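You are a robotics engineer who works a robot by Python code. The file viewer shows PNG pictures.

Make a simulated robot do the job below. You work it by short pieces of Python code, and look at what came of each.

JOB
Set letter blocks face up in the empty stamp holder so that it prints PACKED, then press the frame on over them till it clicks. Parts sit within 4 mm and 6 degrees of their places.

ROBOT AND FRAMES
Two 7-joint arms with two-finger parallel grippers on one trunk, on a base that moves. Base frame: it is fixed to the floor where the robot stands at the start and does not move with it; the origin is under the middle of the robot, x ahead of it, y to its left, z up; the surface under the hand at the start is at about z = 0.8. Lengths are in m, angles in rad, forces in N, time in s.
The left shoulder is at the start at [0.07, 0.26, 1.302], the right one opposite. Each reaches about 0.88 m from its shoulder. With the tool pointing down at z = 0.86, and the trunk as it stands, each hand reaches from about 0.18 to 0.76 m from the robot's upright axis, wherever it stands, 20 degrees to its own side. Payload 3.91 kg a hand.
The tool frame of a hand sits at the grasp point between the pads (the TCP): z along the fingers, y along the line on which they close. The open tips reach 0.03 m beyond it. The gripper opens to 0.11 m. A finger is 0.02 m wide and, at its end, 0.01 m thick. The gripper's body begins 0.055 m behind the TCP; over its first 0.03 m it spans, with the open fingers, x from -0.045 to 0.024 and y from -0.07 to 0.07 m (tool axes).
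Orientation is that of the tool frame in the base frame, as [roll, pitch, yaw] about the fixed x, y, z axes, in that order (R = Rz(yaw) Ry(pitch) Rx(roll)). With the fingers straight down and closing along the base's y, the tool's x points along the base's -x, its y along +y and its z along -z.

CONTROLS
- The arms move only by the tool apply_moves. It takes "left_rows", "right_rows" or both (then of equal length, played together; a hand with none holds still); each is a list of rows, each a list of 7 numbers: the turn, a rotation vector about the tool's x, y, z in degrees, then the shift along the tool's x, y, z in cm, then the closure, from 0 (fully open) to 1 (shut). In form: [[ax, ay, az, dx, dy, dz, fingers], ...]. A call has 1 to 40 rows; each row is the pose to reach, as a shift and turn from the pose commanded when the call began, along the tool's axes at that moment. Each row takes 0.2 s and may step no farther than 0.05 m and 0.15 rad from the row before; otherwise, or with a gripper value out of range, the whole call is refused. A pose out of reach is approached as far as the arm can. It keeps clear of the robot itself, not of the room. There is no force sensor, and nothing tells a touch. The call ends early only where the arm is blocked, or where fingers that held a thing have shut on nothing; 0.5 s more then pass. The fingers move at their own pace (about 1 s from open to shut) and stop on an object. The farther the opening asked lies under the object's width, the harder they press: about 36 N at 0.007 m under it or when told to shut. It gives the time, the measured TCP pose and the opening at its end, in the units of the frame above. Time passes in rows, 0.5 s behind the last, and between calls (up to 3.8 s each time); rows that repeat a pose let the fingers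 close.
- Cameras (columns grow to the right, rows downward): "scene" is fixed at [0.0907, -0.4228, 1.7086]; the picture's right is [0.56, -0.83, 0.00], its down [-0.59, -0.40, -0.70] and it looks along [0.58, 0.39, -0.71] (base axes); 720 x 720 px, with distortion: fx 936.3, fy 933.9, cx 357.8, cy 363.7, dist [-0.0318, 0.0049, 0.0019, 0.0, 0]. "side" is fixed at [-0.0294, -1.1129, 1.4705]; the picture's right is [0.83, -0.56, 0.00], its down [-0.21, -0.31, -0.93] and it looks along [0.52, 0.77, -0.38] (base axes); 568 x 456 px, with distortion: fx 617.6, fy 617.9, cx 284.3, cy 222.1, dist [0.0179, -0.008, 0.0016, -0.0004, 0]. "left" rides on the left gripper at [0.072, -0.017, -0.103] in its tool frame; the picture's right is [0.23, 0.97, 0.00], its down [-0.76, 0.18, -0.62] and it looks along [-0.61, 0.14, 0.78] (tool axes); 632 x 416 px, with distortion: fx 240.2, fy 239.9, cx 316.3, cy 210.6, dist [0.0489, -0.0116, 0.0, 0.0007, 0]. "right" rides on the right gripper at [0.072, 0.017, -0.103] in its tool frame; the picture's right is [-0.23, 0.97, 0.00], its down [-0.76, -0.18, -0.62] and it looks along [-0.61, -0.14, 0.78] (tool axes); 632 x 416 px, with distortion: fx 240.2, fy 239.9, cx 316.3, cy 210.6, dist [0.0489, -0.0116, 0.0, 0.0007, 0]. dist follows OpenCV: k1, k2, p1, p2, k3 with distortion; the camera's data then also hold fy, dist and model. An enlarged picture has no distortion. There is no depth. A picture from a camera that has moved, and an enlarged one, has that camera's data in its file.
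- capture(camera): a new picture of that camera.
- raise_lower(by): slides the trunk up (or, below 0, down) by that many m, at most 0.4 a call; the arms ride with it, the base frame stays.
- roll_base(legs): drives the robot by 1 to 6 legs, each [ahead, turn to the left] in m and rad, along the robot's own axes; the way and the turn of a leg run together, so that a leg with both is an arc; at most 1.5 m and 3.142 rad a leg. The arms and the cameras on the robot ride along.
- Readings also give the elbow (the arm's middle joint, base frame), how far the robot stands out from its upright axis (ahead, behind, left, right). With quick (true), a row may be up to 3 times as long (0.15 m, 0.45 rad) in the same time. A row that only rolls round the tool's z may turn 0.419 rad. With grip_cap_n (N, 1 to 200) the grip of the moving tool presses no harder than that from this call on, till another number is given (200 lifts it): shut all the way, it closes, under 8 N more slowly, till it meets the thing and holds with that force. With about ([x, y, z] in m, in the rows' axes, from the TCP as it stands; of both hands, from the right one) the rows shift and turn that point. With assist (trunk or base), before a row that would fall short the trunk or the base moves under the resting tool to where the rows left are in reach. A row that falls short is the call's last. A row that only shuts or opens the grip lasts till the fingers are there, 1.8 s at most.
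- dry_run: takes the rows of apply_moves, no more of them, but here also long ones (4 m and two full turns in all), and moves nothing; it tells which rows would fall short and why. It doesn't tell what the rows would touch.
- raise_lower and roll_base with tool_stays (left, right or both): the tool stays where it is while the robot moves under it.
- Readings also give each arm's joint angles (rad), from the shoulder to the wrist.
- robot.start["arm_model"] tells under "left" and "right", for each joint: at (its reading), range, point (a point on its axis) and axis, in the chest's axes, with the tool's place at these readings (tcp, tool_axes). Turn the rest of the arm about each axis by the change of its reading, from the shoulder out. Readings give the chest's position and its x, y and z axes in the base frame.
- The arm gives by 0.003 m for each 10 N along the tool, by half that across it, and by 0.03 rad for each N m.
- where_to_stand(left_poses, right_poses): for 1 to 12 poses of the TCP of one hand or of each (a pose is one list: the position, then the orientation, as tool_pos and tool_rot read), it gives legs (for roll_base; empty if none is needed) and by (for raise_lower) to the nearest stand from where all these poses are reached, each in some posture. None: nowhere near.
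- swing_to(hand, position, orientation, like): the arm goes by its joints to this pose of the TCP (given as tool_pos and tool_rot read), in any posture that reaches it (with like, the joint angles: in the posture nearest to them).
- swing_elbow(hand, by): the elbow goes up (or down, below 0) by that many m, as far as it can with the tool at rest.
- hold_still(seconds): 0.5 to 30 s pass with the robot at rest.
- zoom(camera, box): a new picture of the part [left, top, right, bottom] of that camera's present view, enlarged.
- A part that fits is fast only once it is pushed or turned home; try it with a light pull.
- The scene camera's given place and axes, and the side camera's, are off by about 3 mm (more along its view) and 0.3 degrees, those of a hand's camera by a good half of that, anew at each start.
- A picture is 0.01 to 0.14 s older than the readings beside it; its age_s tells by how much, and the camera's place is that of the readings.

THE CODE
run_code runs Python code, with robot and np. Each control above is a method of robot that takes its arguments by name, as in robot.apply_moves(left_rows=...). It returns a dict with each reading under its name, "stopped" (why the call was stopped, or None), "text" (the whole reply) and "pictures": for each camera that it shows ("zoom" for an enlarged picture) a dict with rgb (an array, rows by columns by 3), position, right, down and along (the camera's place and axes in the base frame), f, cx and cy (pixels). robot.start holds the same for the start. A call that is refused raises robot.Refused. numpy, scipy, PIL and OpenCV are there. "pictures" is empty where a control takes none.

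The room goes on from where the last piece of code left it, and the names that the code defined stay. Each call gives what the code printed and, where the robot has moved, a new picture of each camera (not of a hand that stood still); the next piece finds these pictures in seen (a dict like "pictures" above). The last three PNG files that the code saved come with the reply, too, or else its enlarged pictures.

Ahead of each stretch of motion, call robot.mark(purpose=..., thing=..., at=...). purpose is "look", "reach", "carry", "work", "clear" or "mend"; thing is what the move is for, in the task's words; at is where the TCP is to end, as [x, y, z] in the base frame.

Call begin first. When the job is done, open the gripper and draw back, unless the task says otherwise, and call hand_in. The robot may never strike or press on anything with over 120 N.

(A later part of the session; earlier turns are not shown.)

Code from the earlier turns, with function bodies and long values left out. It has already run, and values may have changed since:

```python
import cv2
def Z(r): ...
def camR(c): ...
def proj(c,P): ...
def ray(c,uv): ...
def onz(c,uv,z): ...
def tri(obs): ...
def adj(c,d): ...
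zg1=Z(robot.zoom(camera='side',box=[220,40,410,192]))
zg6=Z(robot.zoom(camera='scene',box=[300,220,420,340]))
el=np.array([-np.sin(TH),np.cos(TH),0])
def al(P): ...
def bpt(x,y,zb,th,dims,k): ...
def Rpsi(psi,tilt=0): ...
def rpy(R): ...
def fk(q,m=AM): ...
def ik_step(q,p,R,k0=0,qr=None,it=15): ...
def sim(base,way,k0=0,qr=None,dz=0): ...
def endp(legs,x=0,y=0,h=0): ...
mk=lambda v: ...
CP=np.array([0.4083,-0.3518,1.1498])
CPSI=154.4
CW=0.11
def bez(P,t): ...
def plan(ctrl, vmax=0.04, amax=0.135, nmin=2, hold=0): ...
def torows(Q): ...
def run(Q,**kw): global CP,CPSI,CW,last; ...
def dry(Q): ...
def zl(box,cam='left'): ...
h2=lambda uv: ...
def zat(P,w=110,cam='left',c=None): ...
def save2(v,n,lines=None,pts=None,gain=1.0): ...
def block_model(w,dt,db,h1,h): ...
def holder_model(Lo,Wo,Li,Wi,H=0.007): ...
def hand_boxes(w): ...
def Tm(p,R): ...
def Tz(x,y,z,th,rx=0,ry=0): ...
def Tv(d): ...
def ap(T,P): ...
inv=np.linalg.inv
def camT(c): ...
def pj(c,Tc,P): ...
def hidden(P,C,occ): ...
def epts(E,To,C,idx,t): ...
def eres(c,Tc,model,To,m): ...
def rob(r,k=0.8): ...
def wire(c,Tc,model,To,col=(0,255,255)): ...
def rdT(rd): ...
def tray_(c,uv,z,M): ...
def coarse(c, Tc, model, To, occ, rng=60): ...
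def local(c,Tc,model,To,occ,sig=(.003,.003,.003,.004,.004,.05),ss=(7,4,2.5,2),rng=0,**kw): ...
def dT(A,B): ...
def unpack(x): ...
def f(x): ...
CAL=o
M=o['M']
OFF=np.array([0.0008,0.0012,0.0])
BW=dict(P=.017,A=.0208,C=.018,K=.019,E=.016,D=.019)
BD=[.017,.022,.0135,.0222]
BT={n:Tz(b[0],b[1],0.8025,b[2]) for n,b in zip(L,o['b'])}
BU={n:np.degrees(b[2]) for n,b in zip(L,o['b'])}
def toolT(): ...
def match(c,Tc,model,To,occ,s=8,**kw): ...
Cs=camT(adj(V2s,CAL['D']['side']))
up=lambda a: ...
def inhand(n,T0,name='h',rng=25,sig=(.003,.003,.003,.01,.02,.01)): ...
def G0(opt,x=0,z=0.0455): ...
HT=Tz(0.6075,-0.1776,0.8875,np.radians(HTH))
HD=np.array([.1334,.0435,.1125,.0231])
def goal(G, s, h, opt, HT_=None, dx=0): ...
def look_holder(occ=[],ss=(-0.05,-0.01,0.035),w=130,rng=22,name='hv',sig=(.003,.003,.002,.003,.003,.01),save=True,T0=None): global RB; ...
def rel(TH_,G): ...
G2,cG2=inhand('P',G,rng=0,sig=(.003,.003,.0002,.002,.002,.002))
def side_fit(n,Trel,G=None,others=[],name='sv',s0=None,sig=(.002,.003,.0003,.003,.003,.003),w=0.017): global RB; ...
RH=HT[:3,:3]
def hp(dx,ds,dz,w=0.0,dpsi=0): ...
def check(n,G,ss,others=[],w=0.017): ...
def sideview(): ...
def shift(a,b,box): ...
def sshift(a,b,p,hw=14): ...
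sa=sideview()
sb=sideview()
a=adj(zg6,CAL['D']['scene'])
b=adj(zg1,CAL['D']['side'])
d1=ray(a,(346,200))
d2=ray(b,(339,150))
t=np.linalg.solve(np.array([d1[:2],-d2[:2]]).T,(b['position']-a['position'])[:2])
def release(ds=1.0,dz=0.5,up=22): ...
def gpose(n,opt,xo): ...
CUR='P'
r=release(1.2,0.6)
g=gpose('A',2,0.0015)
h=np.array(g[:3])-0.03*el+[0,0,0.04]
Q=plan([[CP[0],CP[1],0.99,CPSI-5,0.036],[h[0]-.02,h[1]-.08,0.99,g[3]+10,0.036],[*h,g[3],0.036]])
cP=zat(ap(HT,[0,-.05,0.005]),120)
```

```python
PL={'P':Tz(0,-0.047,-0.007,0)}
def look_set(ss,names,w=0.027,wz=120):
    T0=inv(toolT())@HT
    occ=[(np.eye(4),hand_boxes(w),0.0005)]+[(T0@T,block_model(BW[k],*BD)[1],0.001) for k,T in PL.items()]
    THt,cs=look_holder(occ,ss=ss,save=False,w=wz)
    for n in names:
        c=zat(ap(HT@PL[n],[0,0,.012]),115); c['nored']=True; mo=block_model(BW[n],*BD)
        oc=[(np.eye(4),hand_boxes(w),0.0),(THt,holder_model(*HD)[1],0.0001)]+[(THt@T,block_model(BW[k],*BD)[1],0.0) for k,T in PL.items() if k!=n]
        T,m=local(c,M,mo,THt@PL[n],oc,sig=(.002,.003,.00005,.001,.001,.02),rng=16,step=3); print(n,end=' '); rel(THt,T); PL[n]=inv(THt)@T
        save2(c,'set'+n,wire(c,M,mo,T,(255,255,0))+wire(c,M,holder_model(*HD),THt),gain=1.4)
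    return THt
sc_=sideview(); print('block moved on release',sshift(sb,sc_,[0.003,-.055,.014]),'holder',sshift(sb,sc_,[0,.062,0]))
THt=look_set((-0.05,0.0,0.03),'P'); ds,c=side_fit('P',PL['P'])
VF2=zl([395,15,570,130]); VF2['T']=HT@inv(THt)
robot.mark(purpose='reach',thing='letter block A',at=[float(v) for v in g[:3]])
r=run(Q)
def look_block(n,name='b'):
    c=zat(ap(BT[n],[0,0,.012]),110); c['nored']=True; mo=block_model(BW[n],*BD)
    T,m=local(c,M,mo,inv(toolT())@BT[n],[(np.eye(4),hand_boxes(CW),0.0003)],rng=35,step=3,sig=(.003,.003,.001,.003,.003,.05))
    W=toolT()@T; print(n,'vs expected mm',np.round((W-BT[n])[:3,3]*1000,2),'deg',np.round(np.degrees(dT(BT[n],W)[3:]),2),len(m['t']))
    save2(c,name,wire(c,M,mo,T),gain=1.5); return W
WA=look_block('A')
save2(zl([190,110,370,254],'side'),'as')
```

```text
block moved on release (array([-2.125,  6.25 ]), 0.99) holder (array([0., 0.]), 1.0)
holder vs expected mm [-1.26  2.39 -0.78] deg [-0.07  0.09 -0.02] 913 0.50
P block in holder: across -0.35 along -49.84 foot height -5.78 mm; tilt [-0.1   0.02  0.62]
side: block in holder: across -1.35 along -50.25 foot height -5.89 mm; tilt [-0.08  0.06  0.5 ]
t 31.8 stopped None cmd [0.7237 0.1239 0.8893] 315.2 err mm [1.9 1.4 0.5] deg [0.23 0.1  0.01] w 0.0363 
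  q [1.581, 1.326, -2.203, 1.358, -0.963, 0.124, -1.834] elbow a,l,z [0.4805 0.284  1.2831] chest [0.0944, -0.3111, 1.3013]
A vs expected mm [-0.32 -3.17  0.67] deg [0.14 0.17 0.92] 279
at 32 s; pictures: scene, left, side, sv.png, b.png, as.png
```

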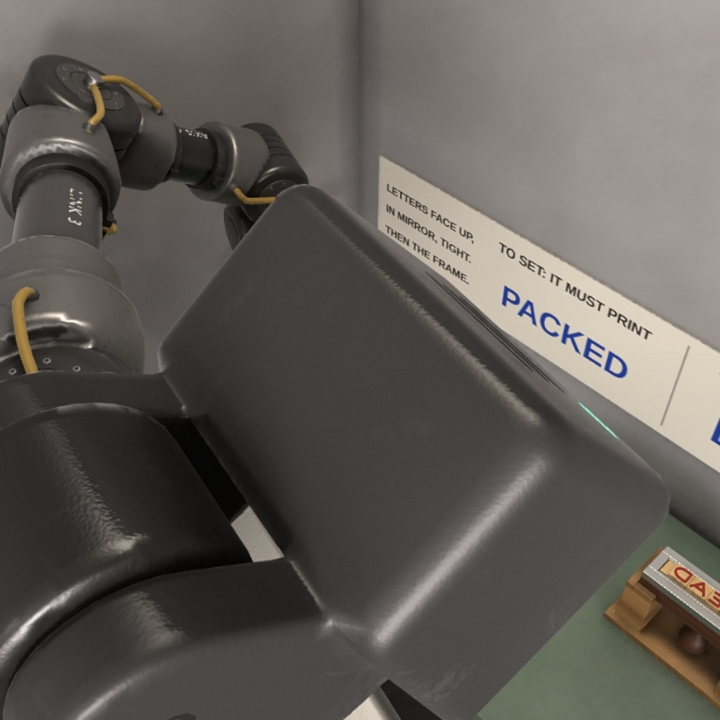

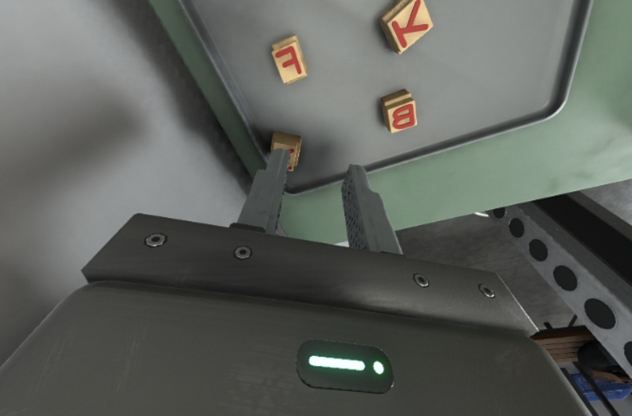

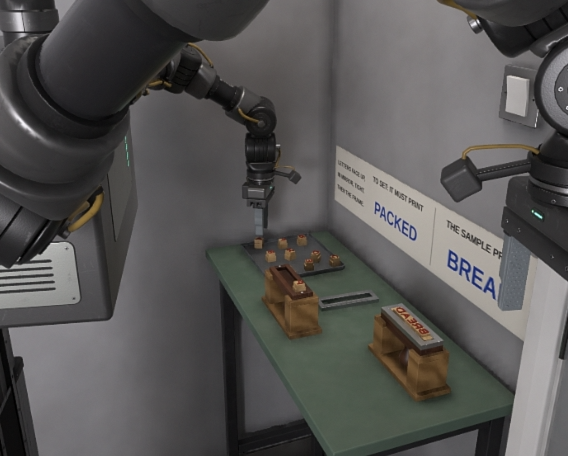

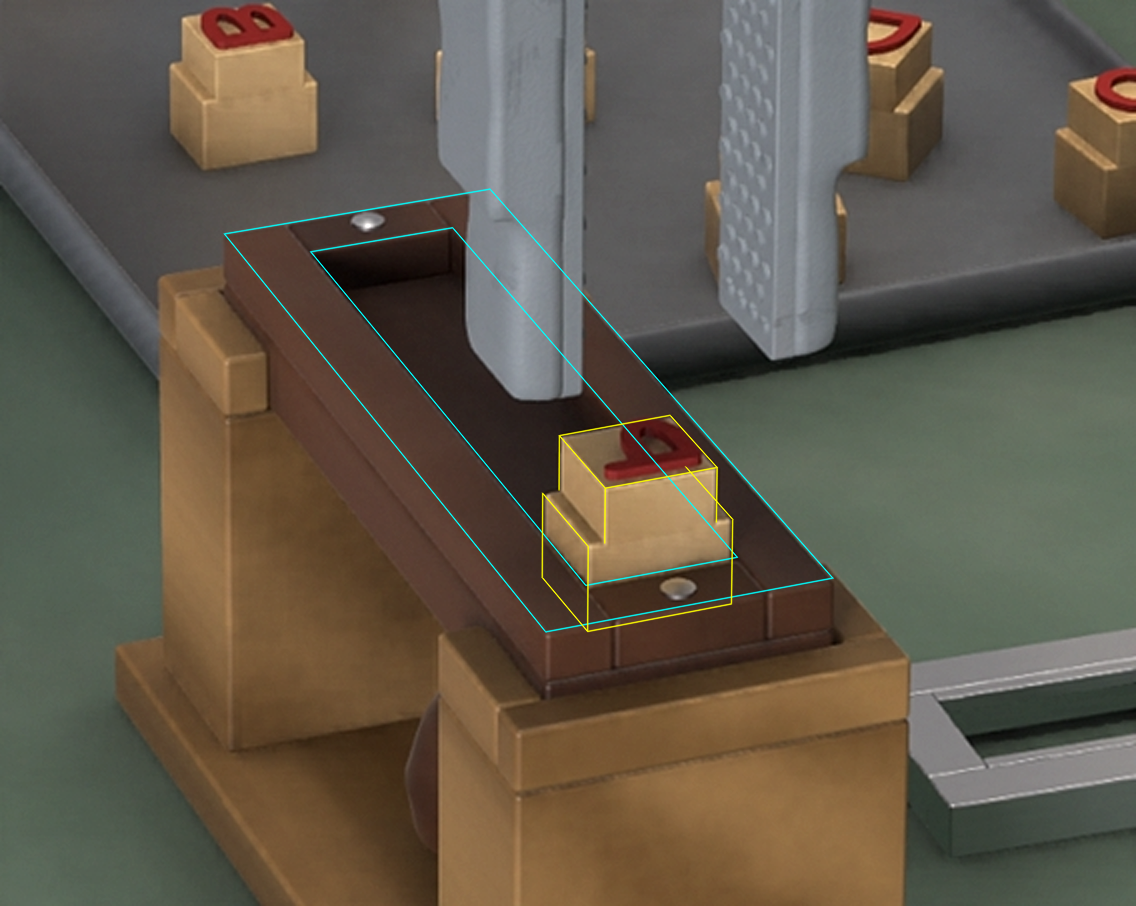

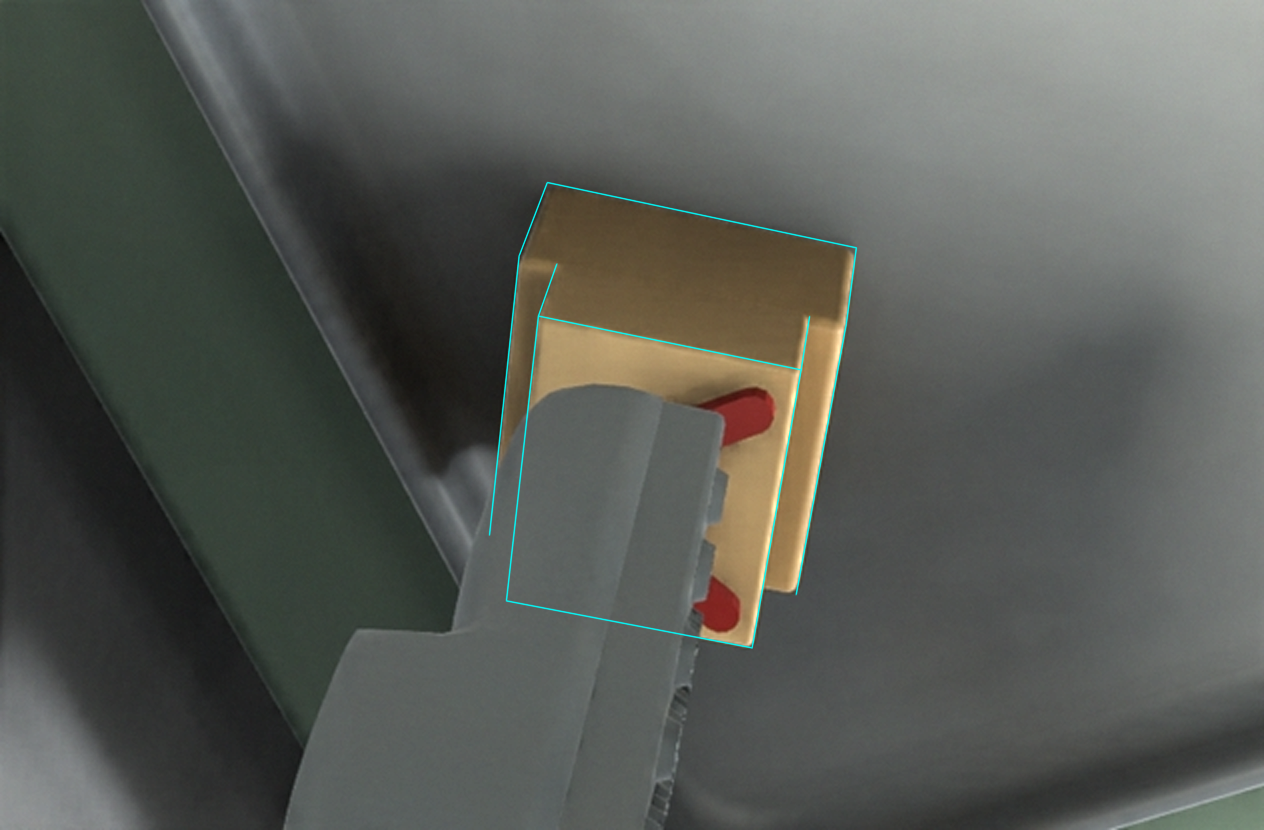

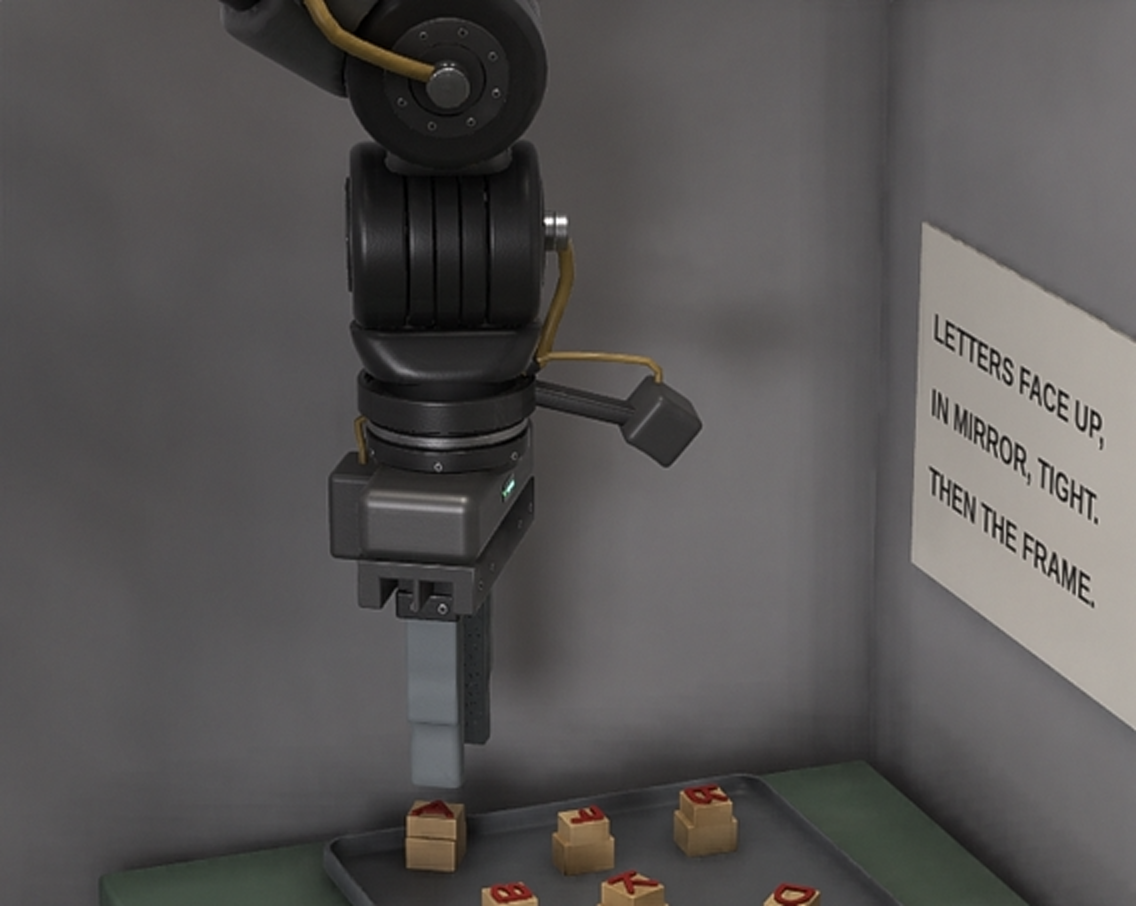

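```python
def grasp(n,W,opt,xo,z=None):
    global CUR
    CUR=n; BT[n]=Tz(*W[:3,3],np.arctan2(W[1,0],W[0,0])); BU[n]=np.degrees(np.arctan2(W[1,0],W[0,0]))
    g=gpose(n,opt,xo); g[2]=W[2,3]+0.0463 if z is None else z
    robot.mark(purpose='reach',thing='letter block '+n,at=[float(v) for v in g[:3]])
    Q=plan([[g[0],g[1],CP[2]-0.004,g[3],0.034],[g[0],g[1],CP[2]-0.012,g[3],0.034],[*g,0.034]],vmax=0.016)
    r=run(Q+[Q[-1],np.array([*g,0.0])])
    return inhand(n,G0(opt,xo,0.046),sig=(.003,.003,.0002,.002,.002,.002),rng=12)[0]
_coarse=coarse
def coarse(c,Tc,model,To,occ,rng=60):
    # keep the height along the object's z: slide along the line of sight
    T=_coarse(c,Tc,model,To,occ,rng); v=Tc[:3,:3]@np.array([(c['rgb'].shape[1]/2-c['cx'])/c['f'],(c['rgb'].shape[0]/2-c['cy'])/c['f'],1]); z=To[:3,2]
    if abs(v@z)/np.linalg.norm(v)>0.6: T[:3,3]-=v*((T[:3,3]-To[:3,3])@z)/(v@z)
    return T
PL['P']=Tz(-0.00035,-0.0478,-0.0072,0.008)
G=grasp('A',WA,2,0.0015)
```

```text
t 34.5 stopped None cmd [0.73   0.1499 0.8495] 316.2 err mm [ 1.3  0.9 -0.1] deg [0.01 0.15 0.24] w 0.0161 
  q [1.372, 1.274, -2.119, 1.18, -0.855, 0.202, -1.887] elbow a,l,z [0.491  0.2751 1.2588] chest [0.0945, -0.3112, 1.3018]
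A in hand mm [ 0.36 -0.07 46.11] tilt deg (tool xyz) [-0.11  0.07  0.03] 180 0.25
at 35 s; pictures: scene, left, side, h.png
```

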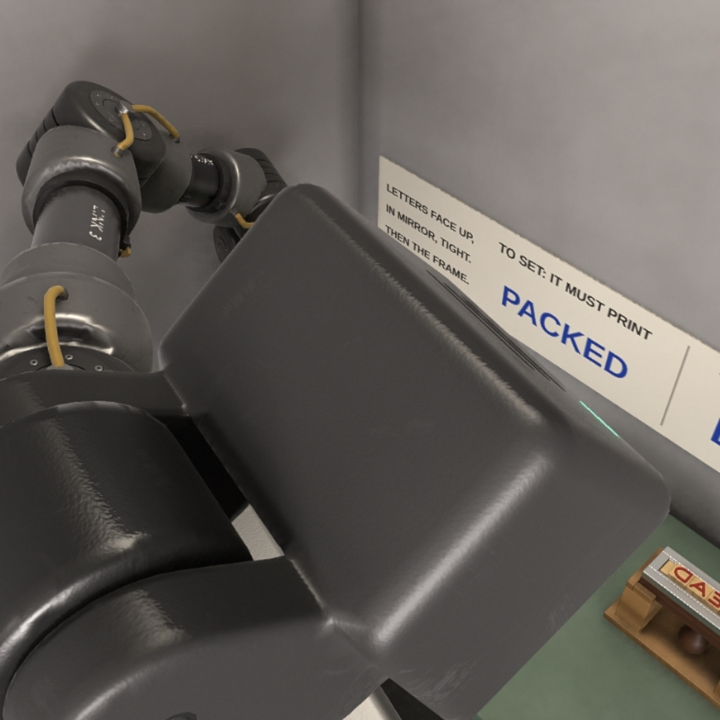

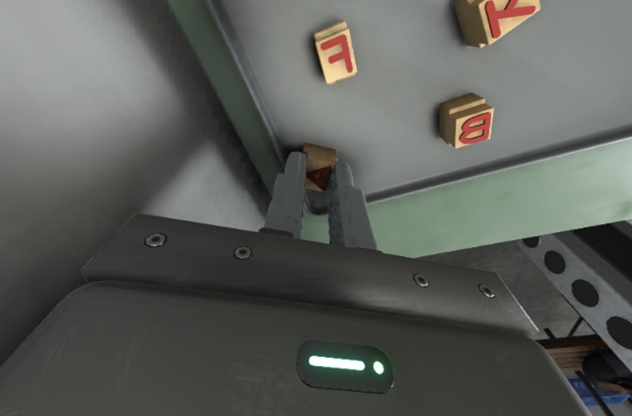

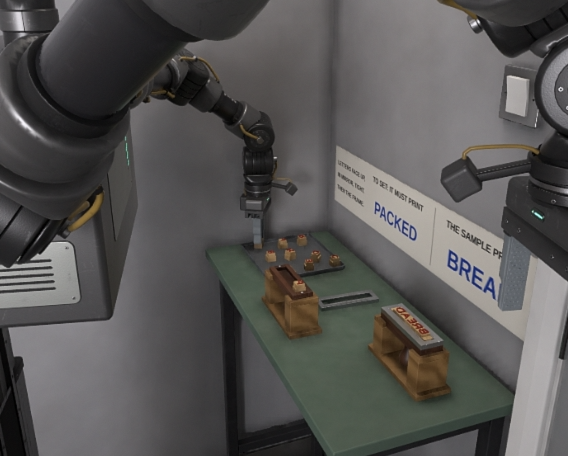

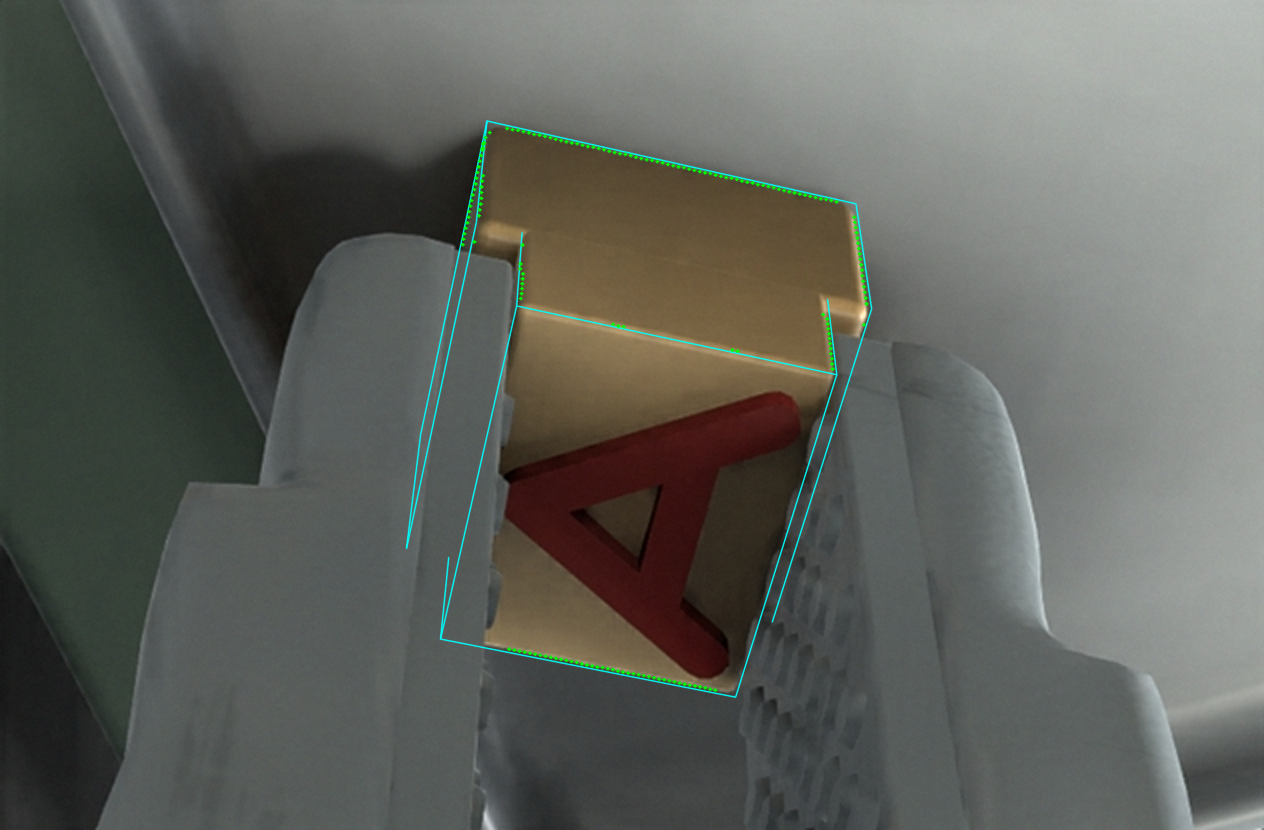

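```python
def s_next(n):
    k=list(PL)[-1]; return PL[k][1,3]+BW[k]/2+BW[n]/2
def carry(n,G,opt,gap=0.005,h=0.006,away=np.zeros(3),dx=0):
    s=s_next(n); g=goal(G,s+gap,h,opt,dx=dx)
    robot.mark(purpose='carry',thing='letter block '+n,at=[float(v) for v in goal(G,s,-0.007,opt)[:3]])
    e=np.array(g[:3])+RH@[0,0.012,0]
    Q=plan([[CP[0]+away[0],CP[1]+away[1],1.0,CPSI,0],[e[0],e[1],0.99,g[3],0],[*g,0]]); t=dry(Q)
    if t!='every row is in reach': print(t); return None
    return run(Q)
def measure(n,G,ss,nb=None):
    T0=inv(toolT())@HT
    G2,cg=inhand(n,G,rng=0,sig=(.003,.003,.0001,.002,.003,.002))
    hb=(np.eye(4),hand_boxes(0.017),0.0007); gb=(G2,block_model(BW[n],*BD)[1],0.0005)
    occ=[hb,gb]+[(T0@T,block_model(BW[k],*BD)[1],0.0015) for k,T in PL.items()]
    THt,cs=look_holder(occ,ss=ss,save=False,rng=14); d=rel(THt,G2); lines=wire(cg,M,holder_model(*HD),THt)+wire(cg,M,block_model(BW[n],*BD),G2,(255,255,0))
    if nb:
        c=zat(ap(HT@PL[nb],[0,0,.012]),120); c['nored']=True; mo=block_model(BW[nb],*BD)
        oc=[hb,gb,(THt,holder_model(*HD)[1],0.0001)]+[(THt@T,block_model(BW[k],*BD)[1],0.0) for k,T in PL.items() if k!=nb]
        T,m=local(c,M,mo,THt@PL[nb],oc,sig=(.002,.003,.00005,.001,.001,.02),rng=16,step=3); print('neighbour',nb,end=' '); dn=rel(THt,T)
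        print('gap mm %.2f'%((d[1]-dn[1]-BW[n]/2-BW[nb]/2)*1000))
        save2(c,'nb',wire(c,M,mo,T,(255,255,0))+wire(c,M,holder_model(*HD),THt),gain=1.4)
    save2(cg,'h',lines,gain=1.4)
    ds,c=side_fit(n,inv(THt)@G2,G2,list(PL.items()))
    v=np.array([.35,.81,-.47]); print('side, at the same across:',np.round((ds[:3]+v*(d[0]-ds[0])/v[0])*1000,2))
    return G2,THt,d
r=carry('A',G,2,away=-0.015*el)
G2,THt,d=measure('A',G,(-0.055,-0.025,0.05),'P')
```

```text
t 37.6 stopped None cmd [ 0.6015 -0.2017  0.9396] 257.3 err mm [-0.8  1.  -1. ] deg [-0.1  -0.19 -0.19] w 0.0159 
  q [1.567, 0.852, -1.976, 2.131, -1.22, -0.218, -1.677] elbow a,l,z [0.609  0.1543 1.2908] chest [0.0946, -0.3097, 1.3013]
A in hand mm [ 0.46 -0.05 46.06] tilt deg (tool xyz) [-0.21  0.31  0.02] 228 0.28
holder vs expected mm [-0.04 -1.62  0.29] deg [-0.01 -0.    0.16] 375 0.24
block in holder: across -0.04 along -22.37 foot height 5.75 mm; tilt [-0.29  0.22 -0.18]
neighbour P block in holder: across 0.11 along -47.46 foot height -7.27 mm; tilt [0.   0.13 0.28]
gap mm 6.19
side: block in holder: across -0.42 along -22.38 foot height 5.75 mm; tilt [-0.33  0.15 -0.21]
side, at the same across: [ -0.04 -21.5    5.24]
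at 38 s; pictures: scene, left, side, nb.png, h.png, sv.png
```

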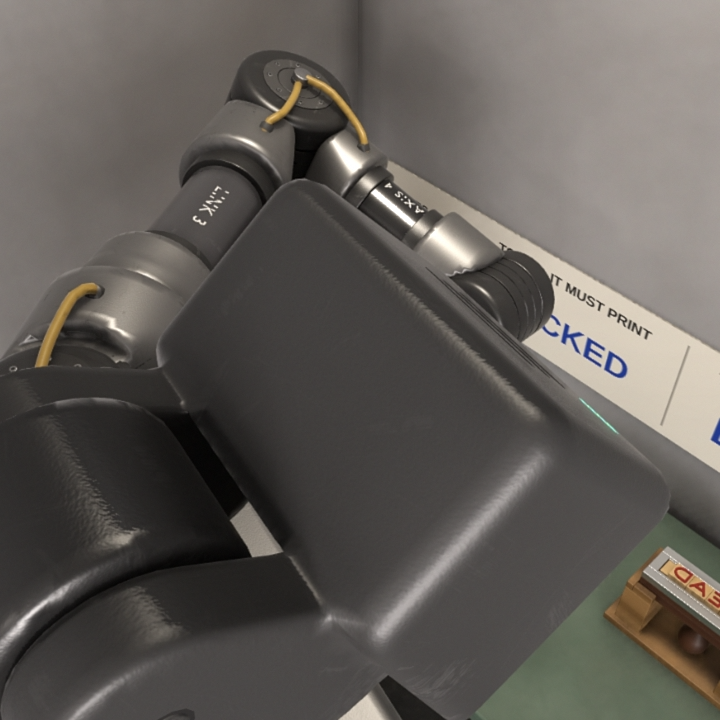

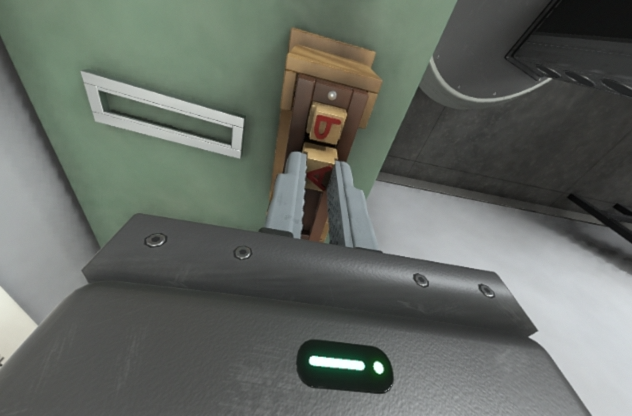

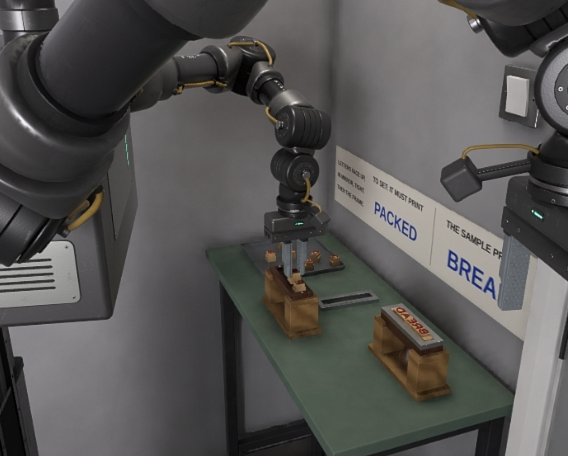

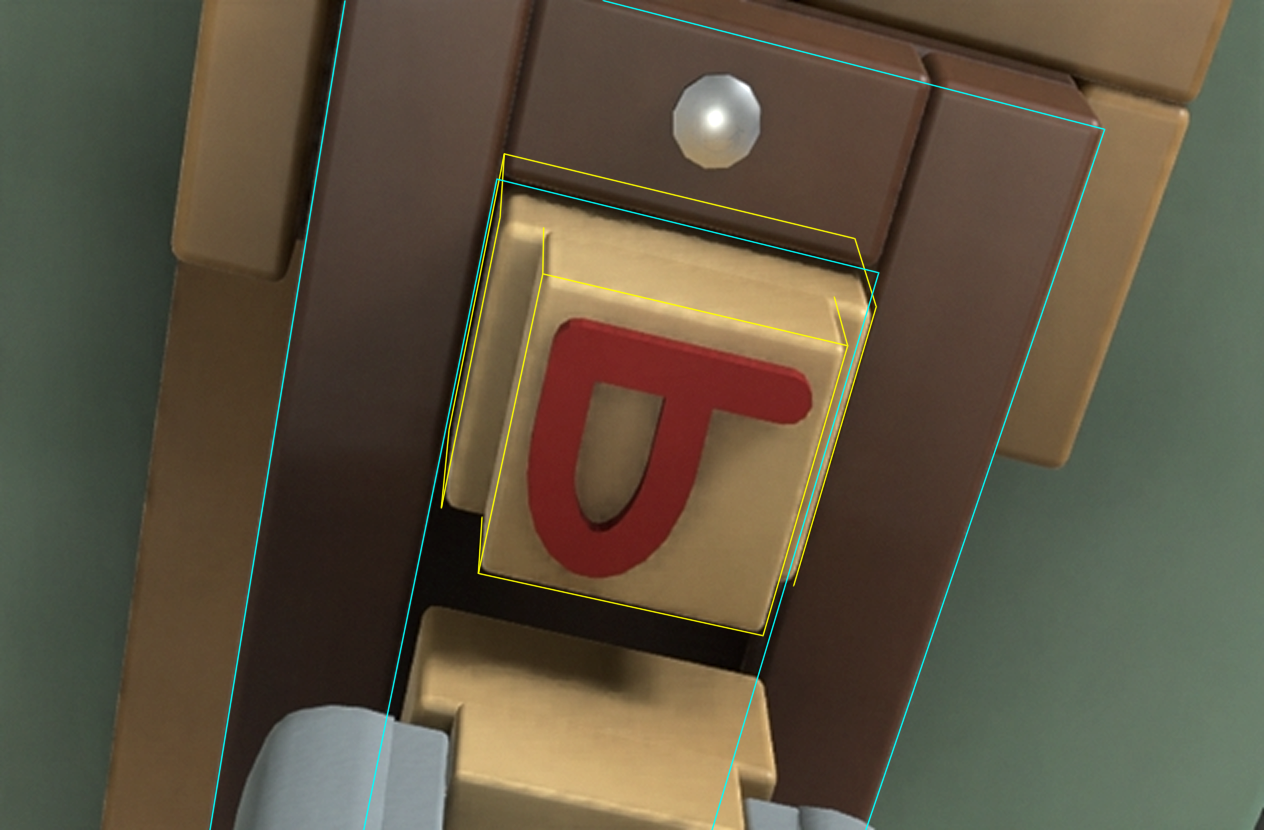

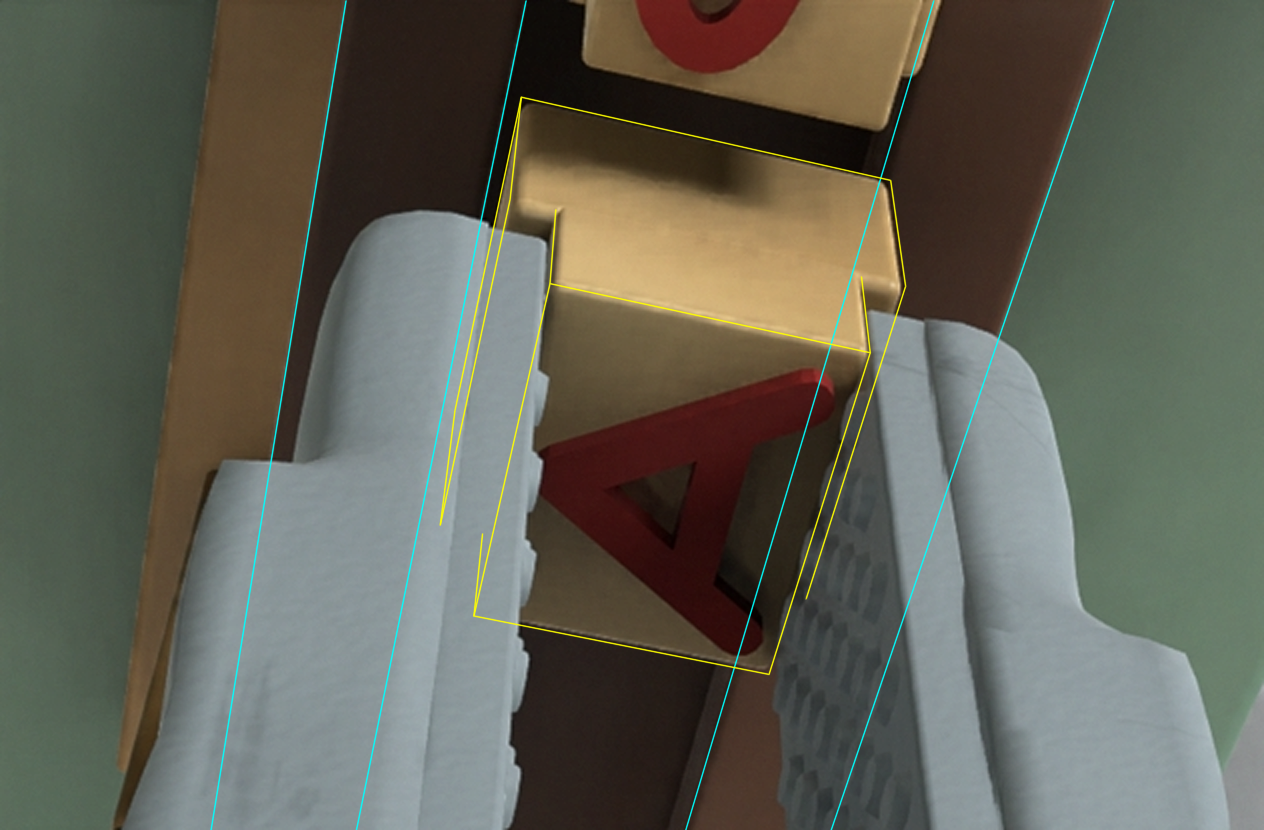

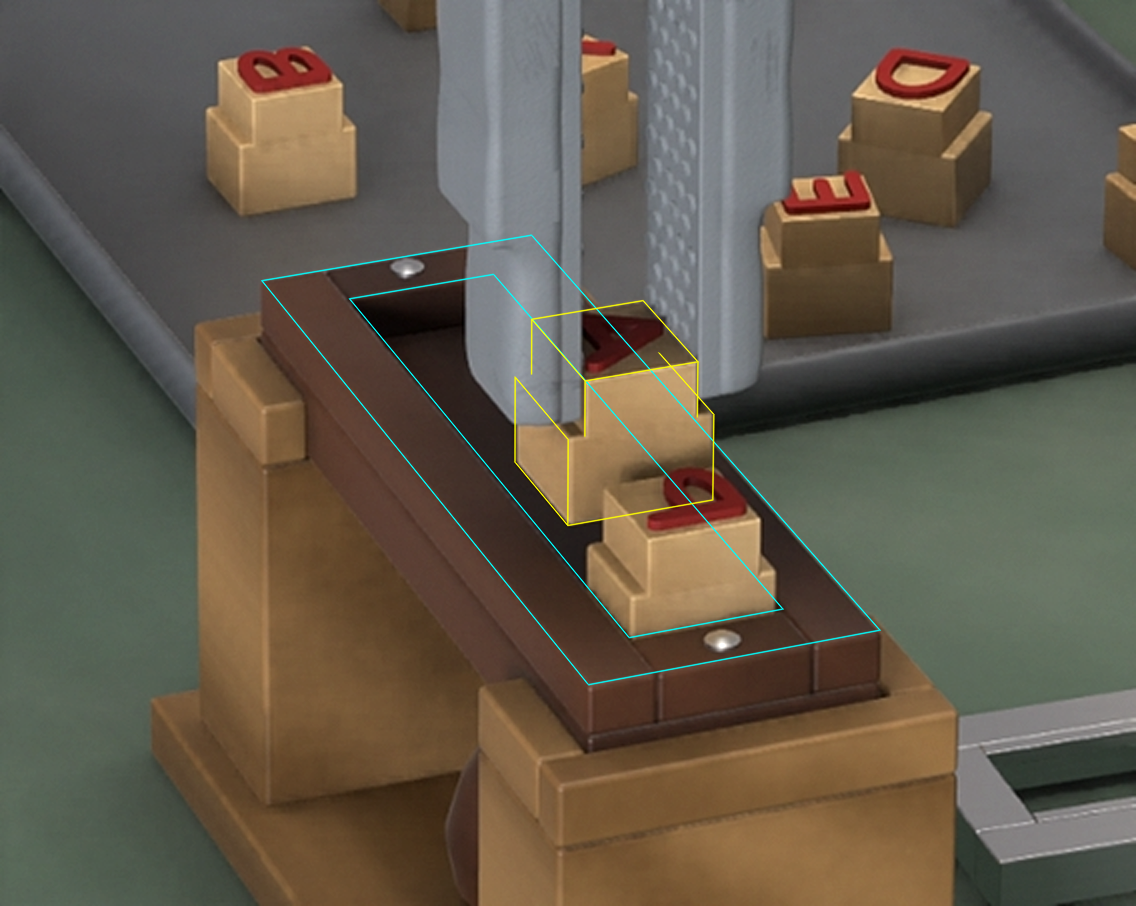

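```python
G2,THt,d=measure('A',G,(-0.055,-0.025,0.05),'P')
def insert(dx,gap,h,dpsi=0,over=0.5,zf=-6.8):
    D=h-zf
    return run([hp(dx,-gap*.15,-D*.2,0,dpsi),hp(dx,-gap*.3,-D*.42,0,dpsi),hp(dx,-gap*.4,-D*.68,0,dpsi),hp(dx,-gap*.5,-D*.92,0,dpsi),hp(dx,-gap*.75,-D,0,dpsi),hp(dx,-gap-over,-D,0,dpsi)])
if abs(d[0]*1000+0.04)<0.2 and abs(d[1]*1000+22.37)<0.4:
    r=insert(0.25,6.2,5.7,0.15)
    G2,THt,d=measure('A',G2,(-0.055,-0.025,0.05),'P')
```

```text
A in hand mm [ 0.46 -0.05 46.06] tilt deg (tool xyz) [-0.21  0.3   0.03] 229 0.27
holder vs expected mm [-0.04 -1.62  0.27] deg [-0.01 -0.    0.15] 375 0.24
block in holder: across -0.04 along -22.38 foot height 5.78 mm; tilt [-0.28  0.21 -0.18]
neighbour P block in holder: across 0.11 along -47.46 foot height -7.26 mm; tilt [0.   0.13 0.29]
gap mm 6.18
side: block in holder: across -0.44 along -22.44 foot height 5.78 mm; tilt [-0.33  0.15 -0.2 ]
side, at the same across: [ -0.04 -21.51   5.24]
t 39.1 stopped None cmd [ 0.6002 -0.2083  0.9271] 257.4 err mm [0.1 1.5 0.2] deg [-0.09 -0.13 -0.22] w 0.0159 
  q [1.536, 0.827, -1.977, 2.101, -1.203, -0.239, -1.682] elbow a,l,z [0.6133 0.1477 1.2807] chest [0.0945, -0.3102, 1.3013]
A in hand mm [ 0.46  0.22 46.06] tilt deg (tool xyz) [-0.19  0.36  0.04] 113 0.25
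holder vs expected mm [-0.58 -1.48  0.32] deg [-0.    0.01  0.44] 253 0.25
block in holder: across 0.32 along -29.22 foot height -6.77 mm; tilt [-0.36  0.19 -0.33]
neighbour P block in holder: across 0.12 along -47.94 foot height -7.23 mm; tilt [-0.01  0.07 -0.27]
gap mm -0.18
side: block in holder: across 0.63 along -29.14 foot height -6.77 mm; tilt [-0.36  0.19 -0.33]
side, at the same across: [  0.32 -29.84  -6.36]
at 39 s; pictures: scene, left, side, nb.png, h.png, sv.png
```

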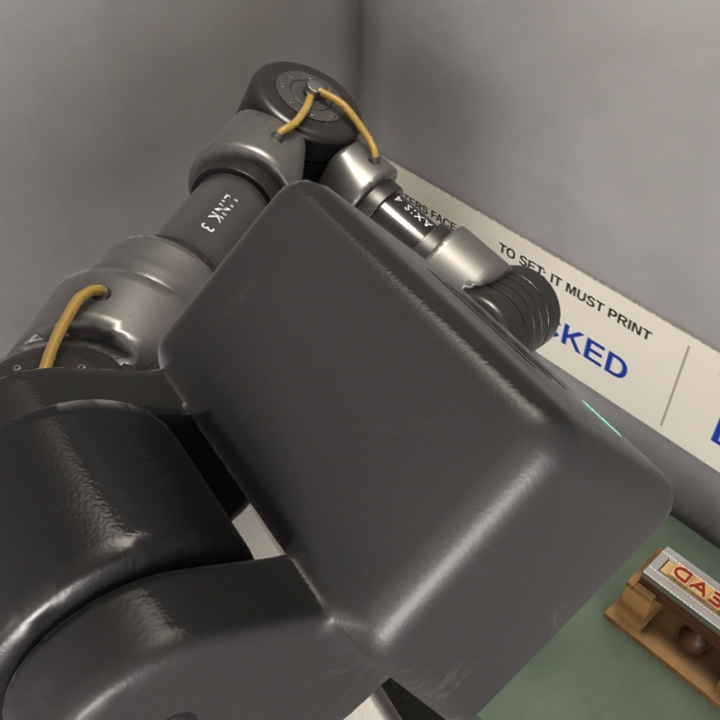

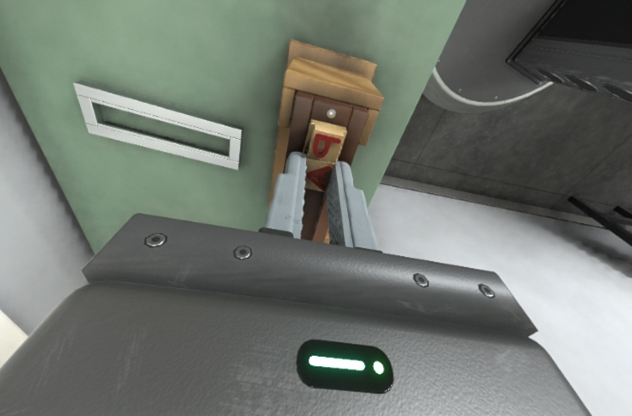

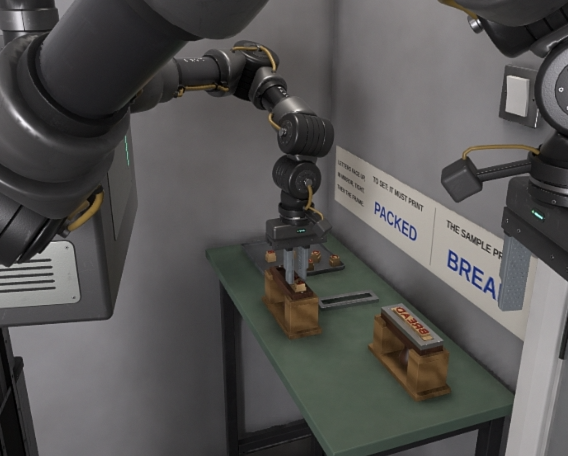

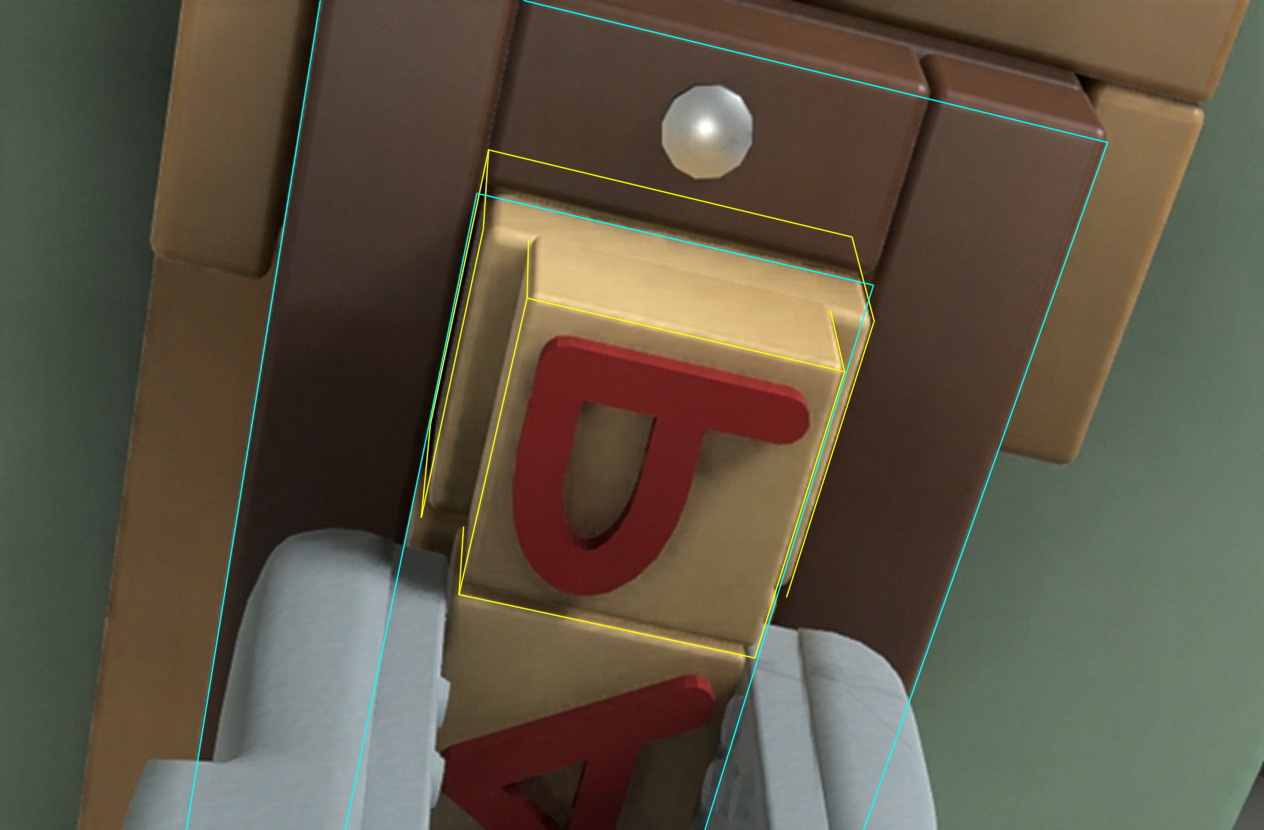

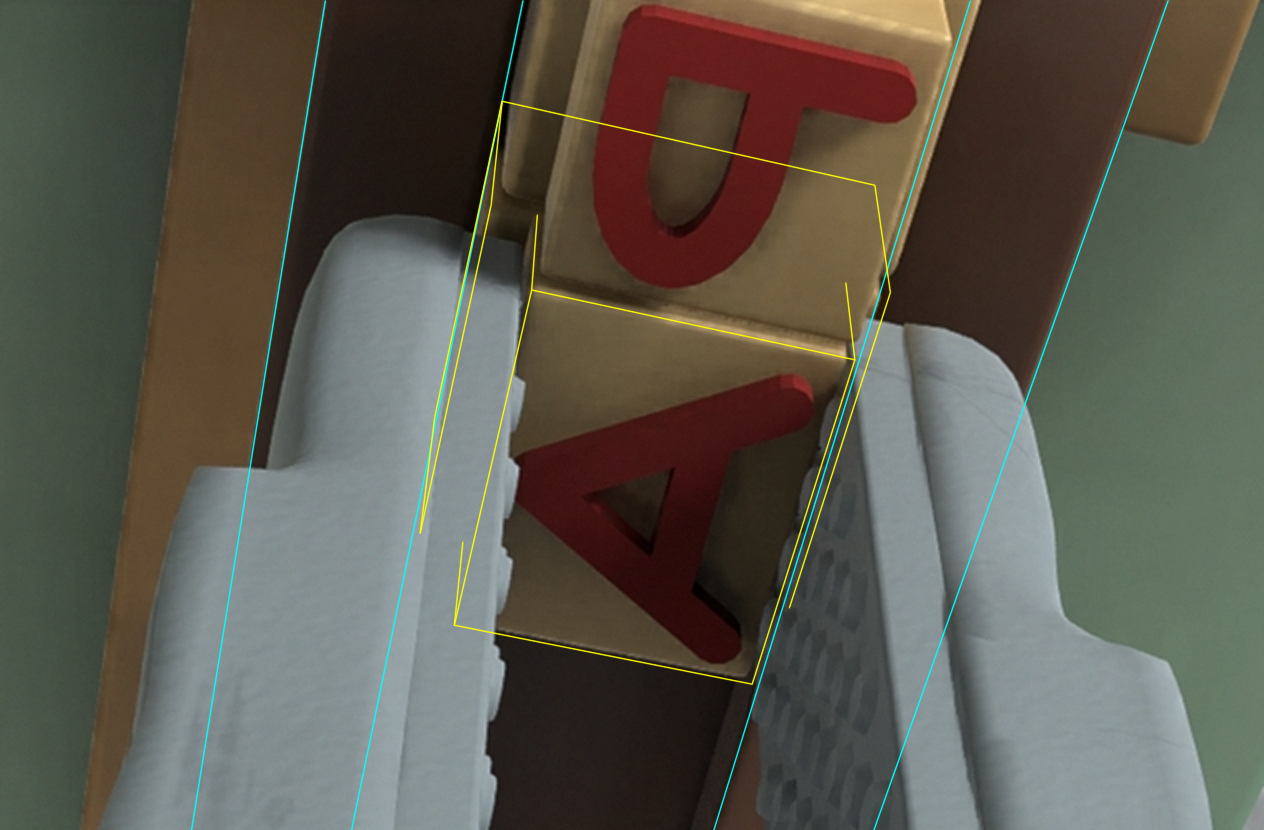

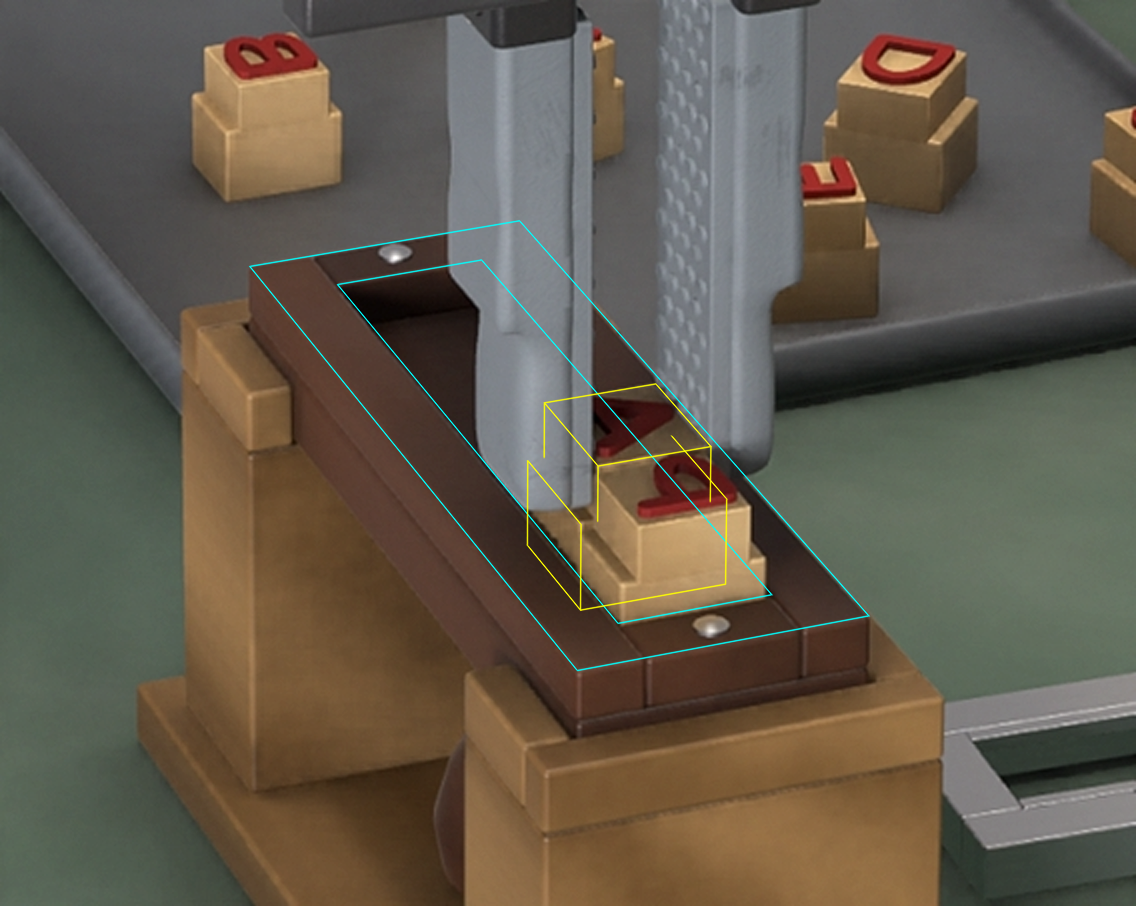

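```python
PL['P']=Tz(0,-0.0479,-0.0072,0); PL['A']=Tz(0.0003,-0.029,-0.0072,0)
r=release(0.3,0.1)
THt=look_set((-0.055,-0.02,0.04),'A'); save2(sideview(),'ps',gain=1.3)
def approach(n,opt,xo):
    g=gpose(n,opt,xo); h=np.array(g[:3])+[0,0,0.035]
    Q=plan([[CP[0],CP[1],0.985,CPSI+(g[3]-CPSI)*.1,0.036],[h[0],h[1],0.985,g[3],0.036],[*h,g[3],0.036]]); t=dry(Q+[np.array([*g,0.036])])
    if t!='every row is in reach': print(t); return None
    robot.mark(purpose='reach',thing='letter block '+n,at=[float(v) for v in g[:3]])
    run(Q); return look_block(n)
WC=approach('C',1,-0.003)
```

```text
t 41.4 stopped None cmd [ 0.6003 -0.208   0.9491] 257.4 err mm [ 1.   1.3 -0.4] deg [-0.   -0.27 -0.22] w 0.0272 
  q [1.585, 0.838, -1.958, 2.145, -1.243, -0.199, -1.646] elbow a,l,z [0.6109 0.1489 1.2928] chest [0.0948, -0.3114, 1.3025]
holder vs expected mm [ 0.09 -2.   -0.3 ] deg [-0.05  0.    0.27] 424 0.24
A block in holder: across 0.64 along -27.69 foot height -7.19 mm; tilt [0.01 0.04 0.09]
t 43.8 stopped None cmd [ 0.8281 -0.0469  0.8843] 262.3 err mm [ 0.3 -0.3  0.3] deg [-0.08  0.28 -0.11] w 0.0351 
  q [1.463, 0.852, -2.063, 0.997, -1.044, 0.241, -2.604] elbow a,l,z [0.6075 0.1606 1.2554] chest [0.0946, -0.3099, 1.3006]
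C vs expected mm [ 0.4  -0.16  0.34] deg [-0.19  0.13 -0.11] 406
at 44 s; pictures: scene, left, side, setA.png, ps.png, b.png
```

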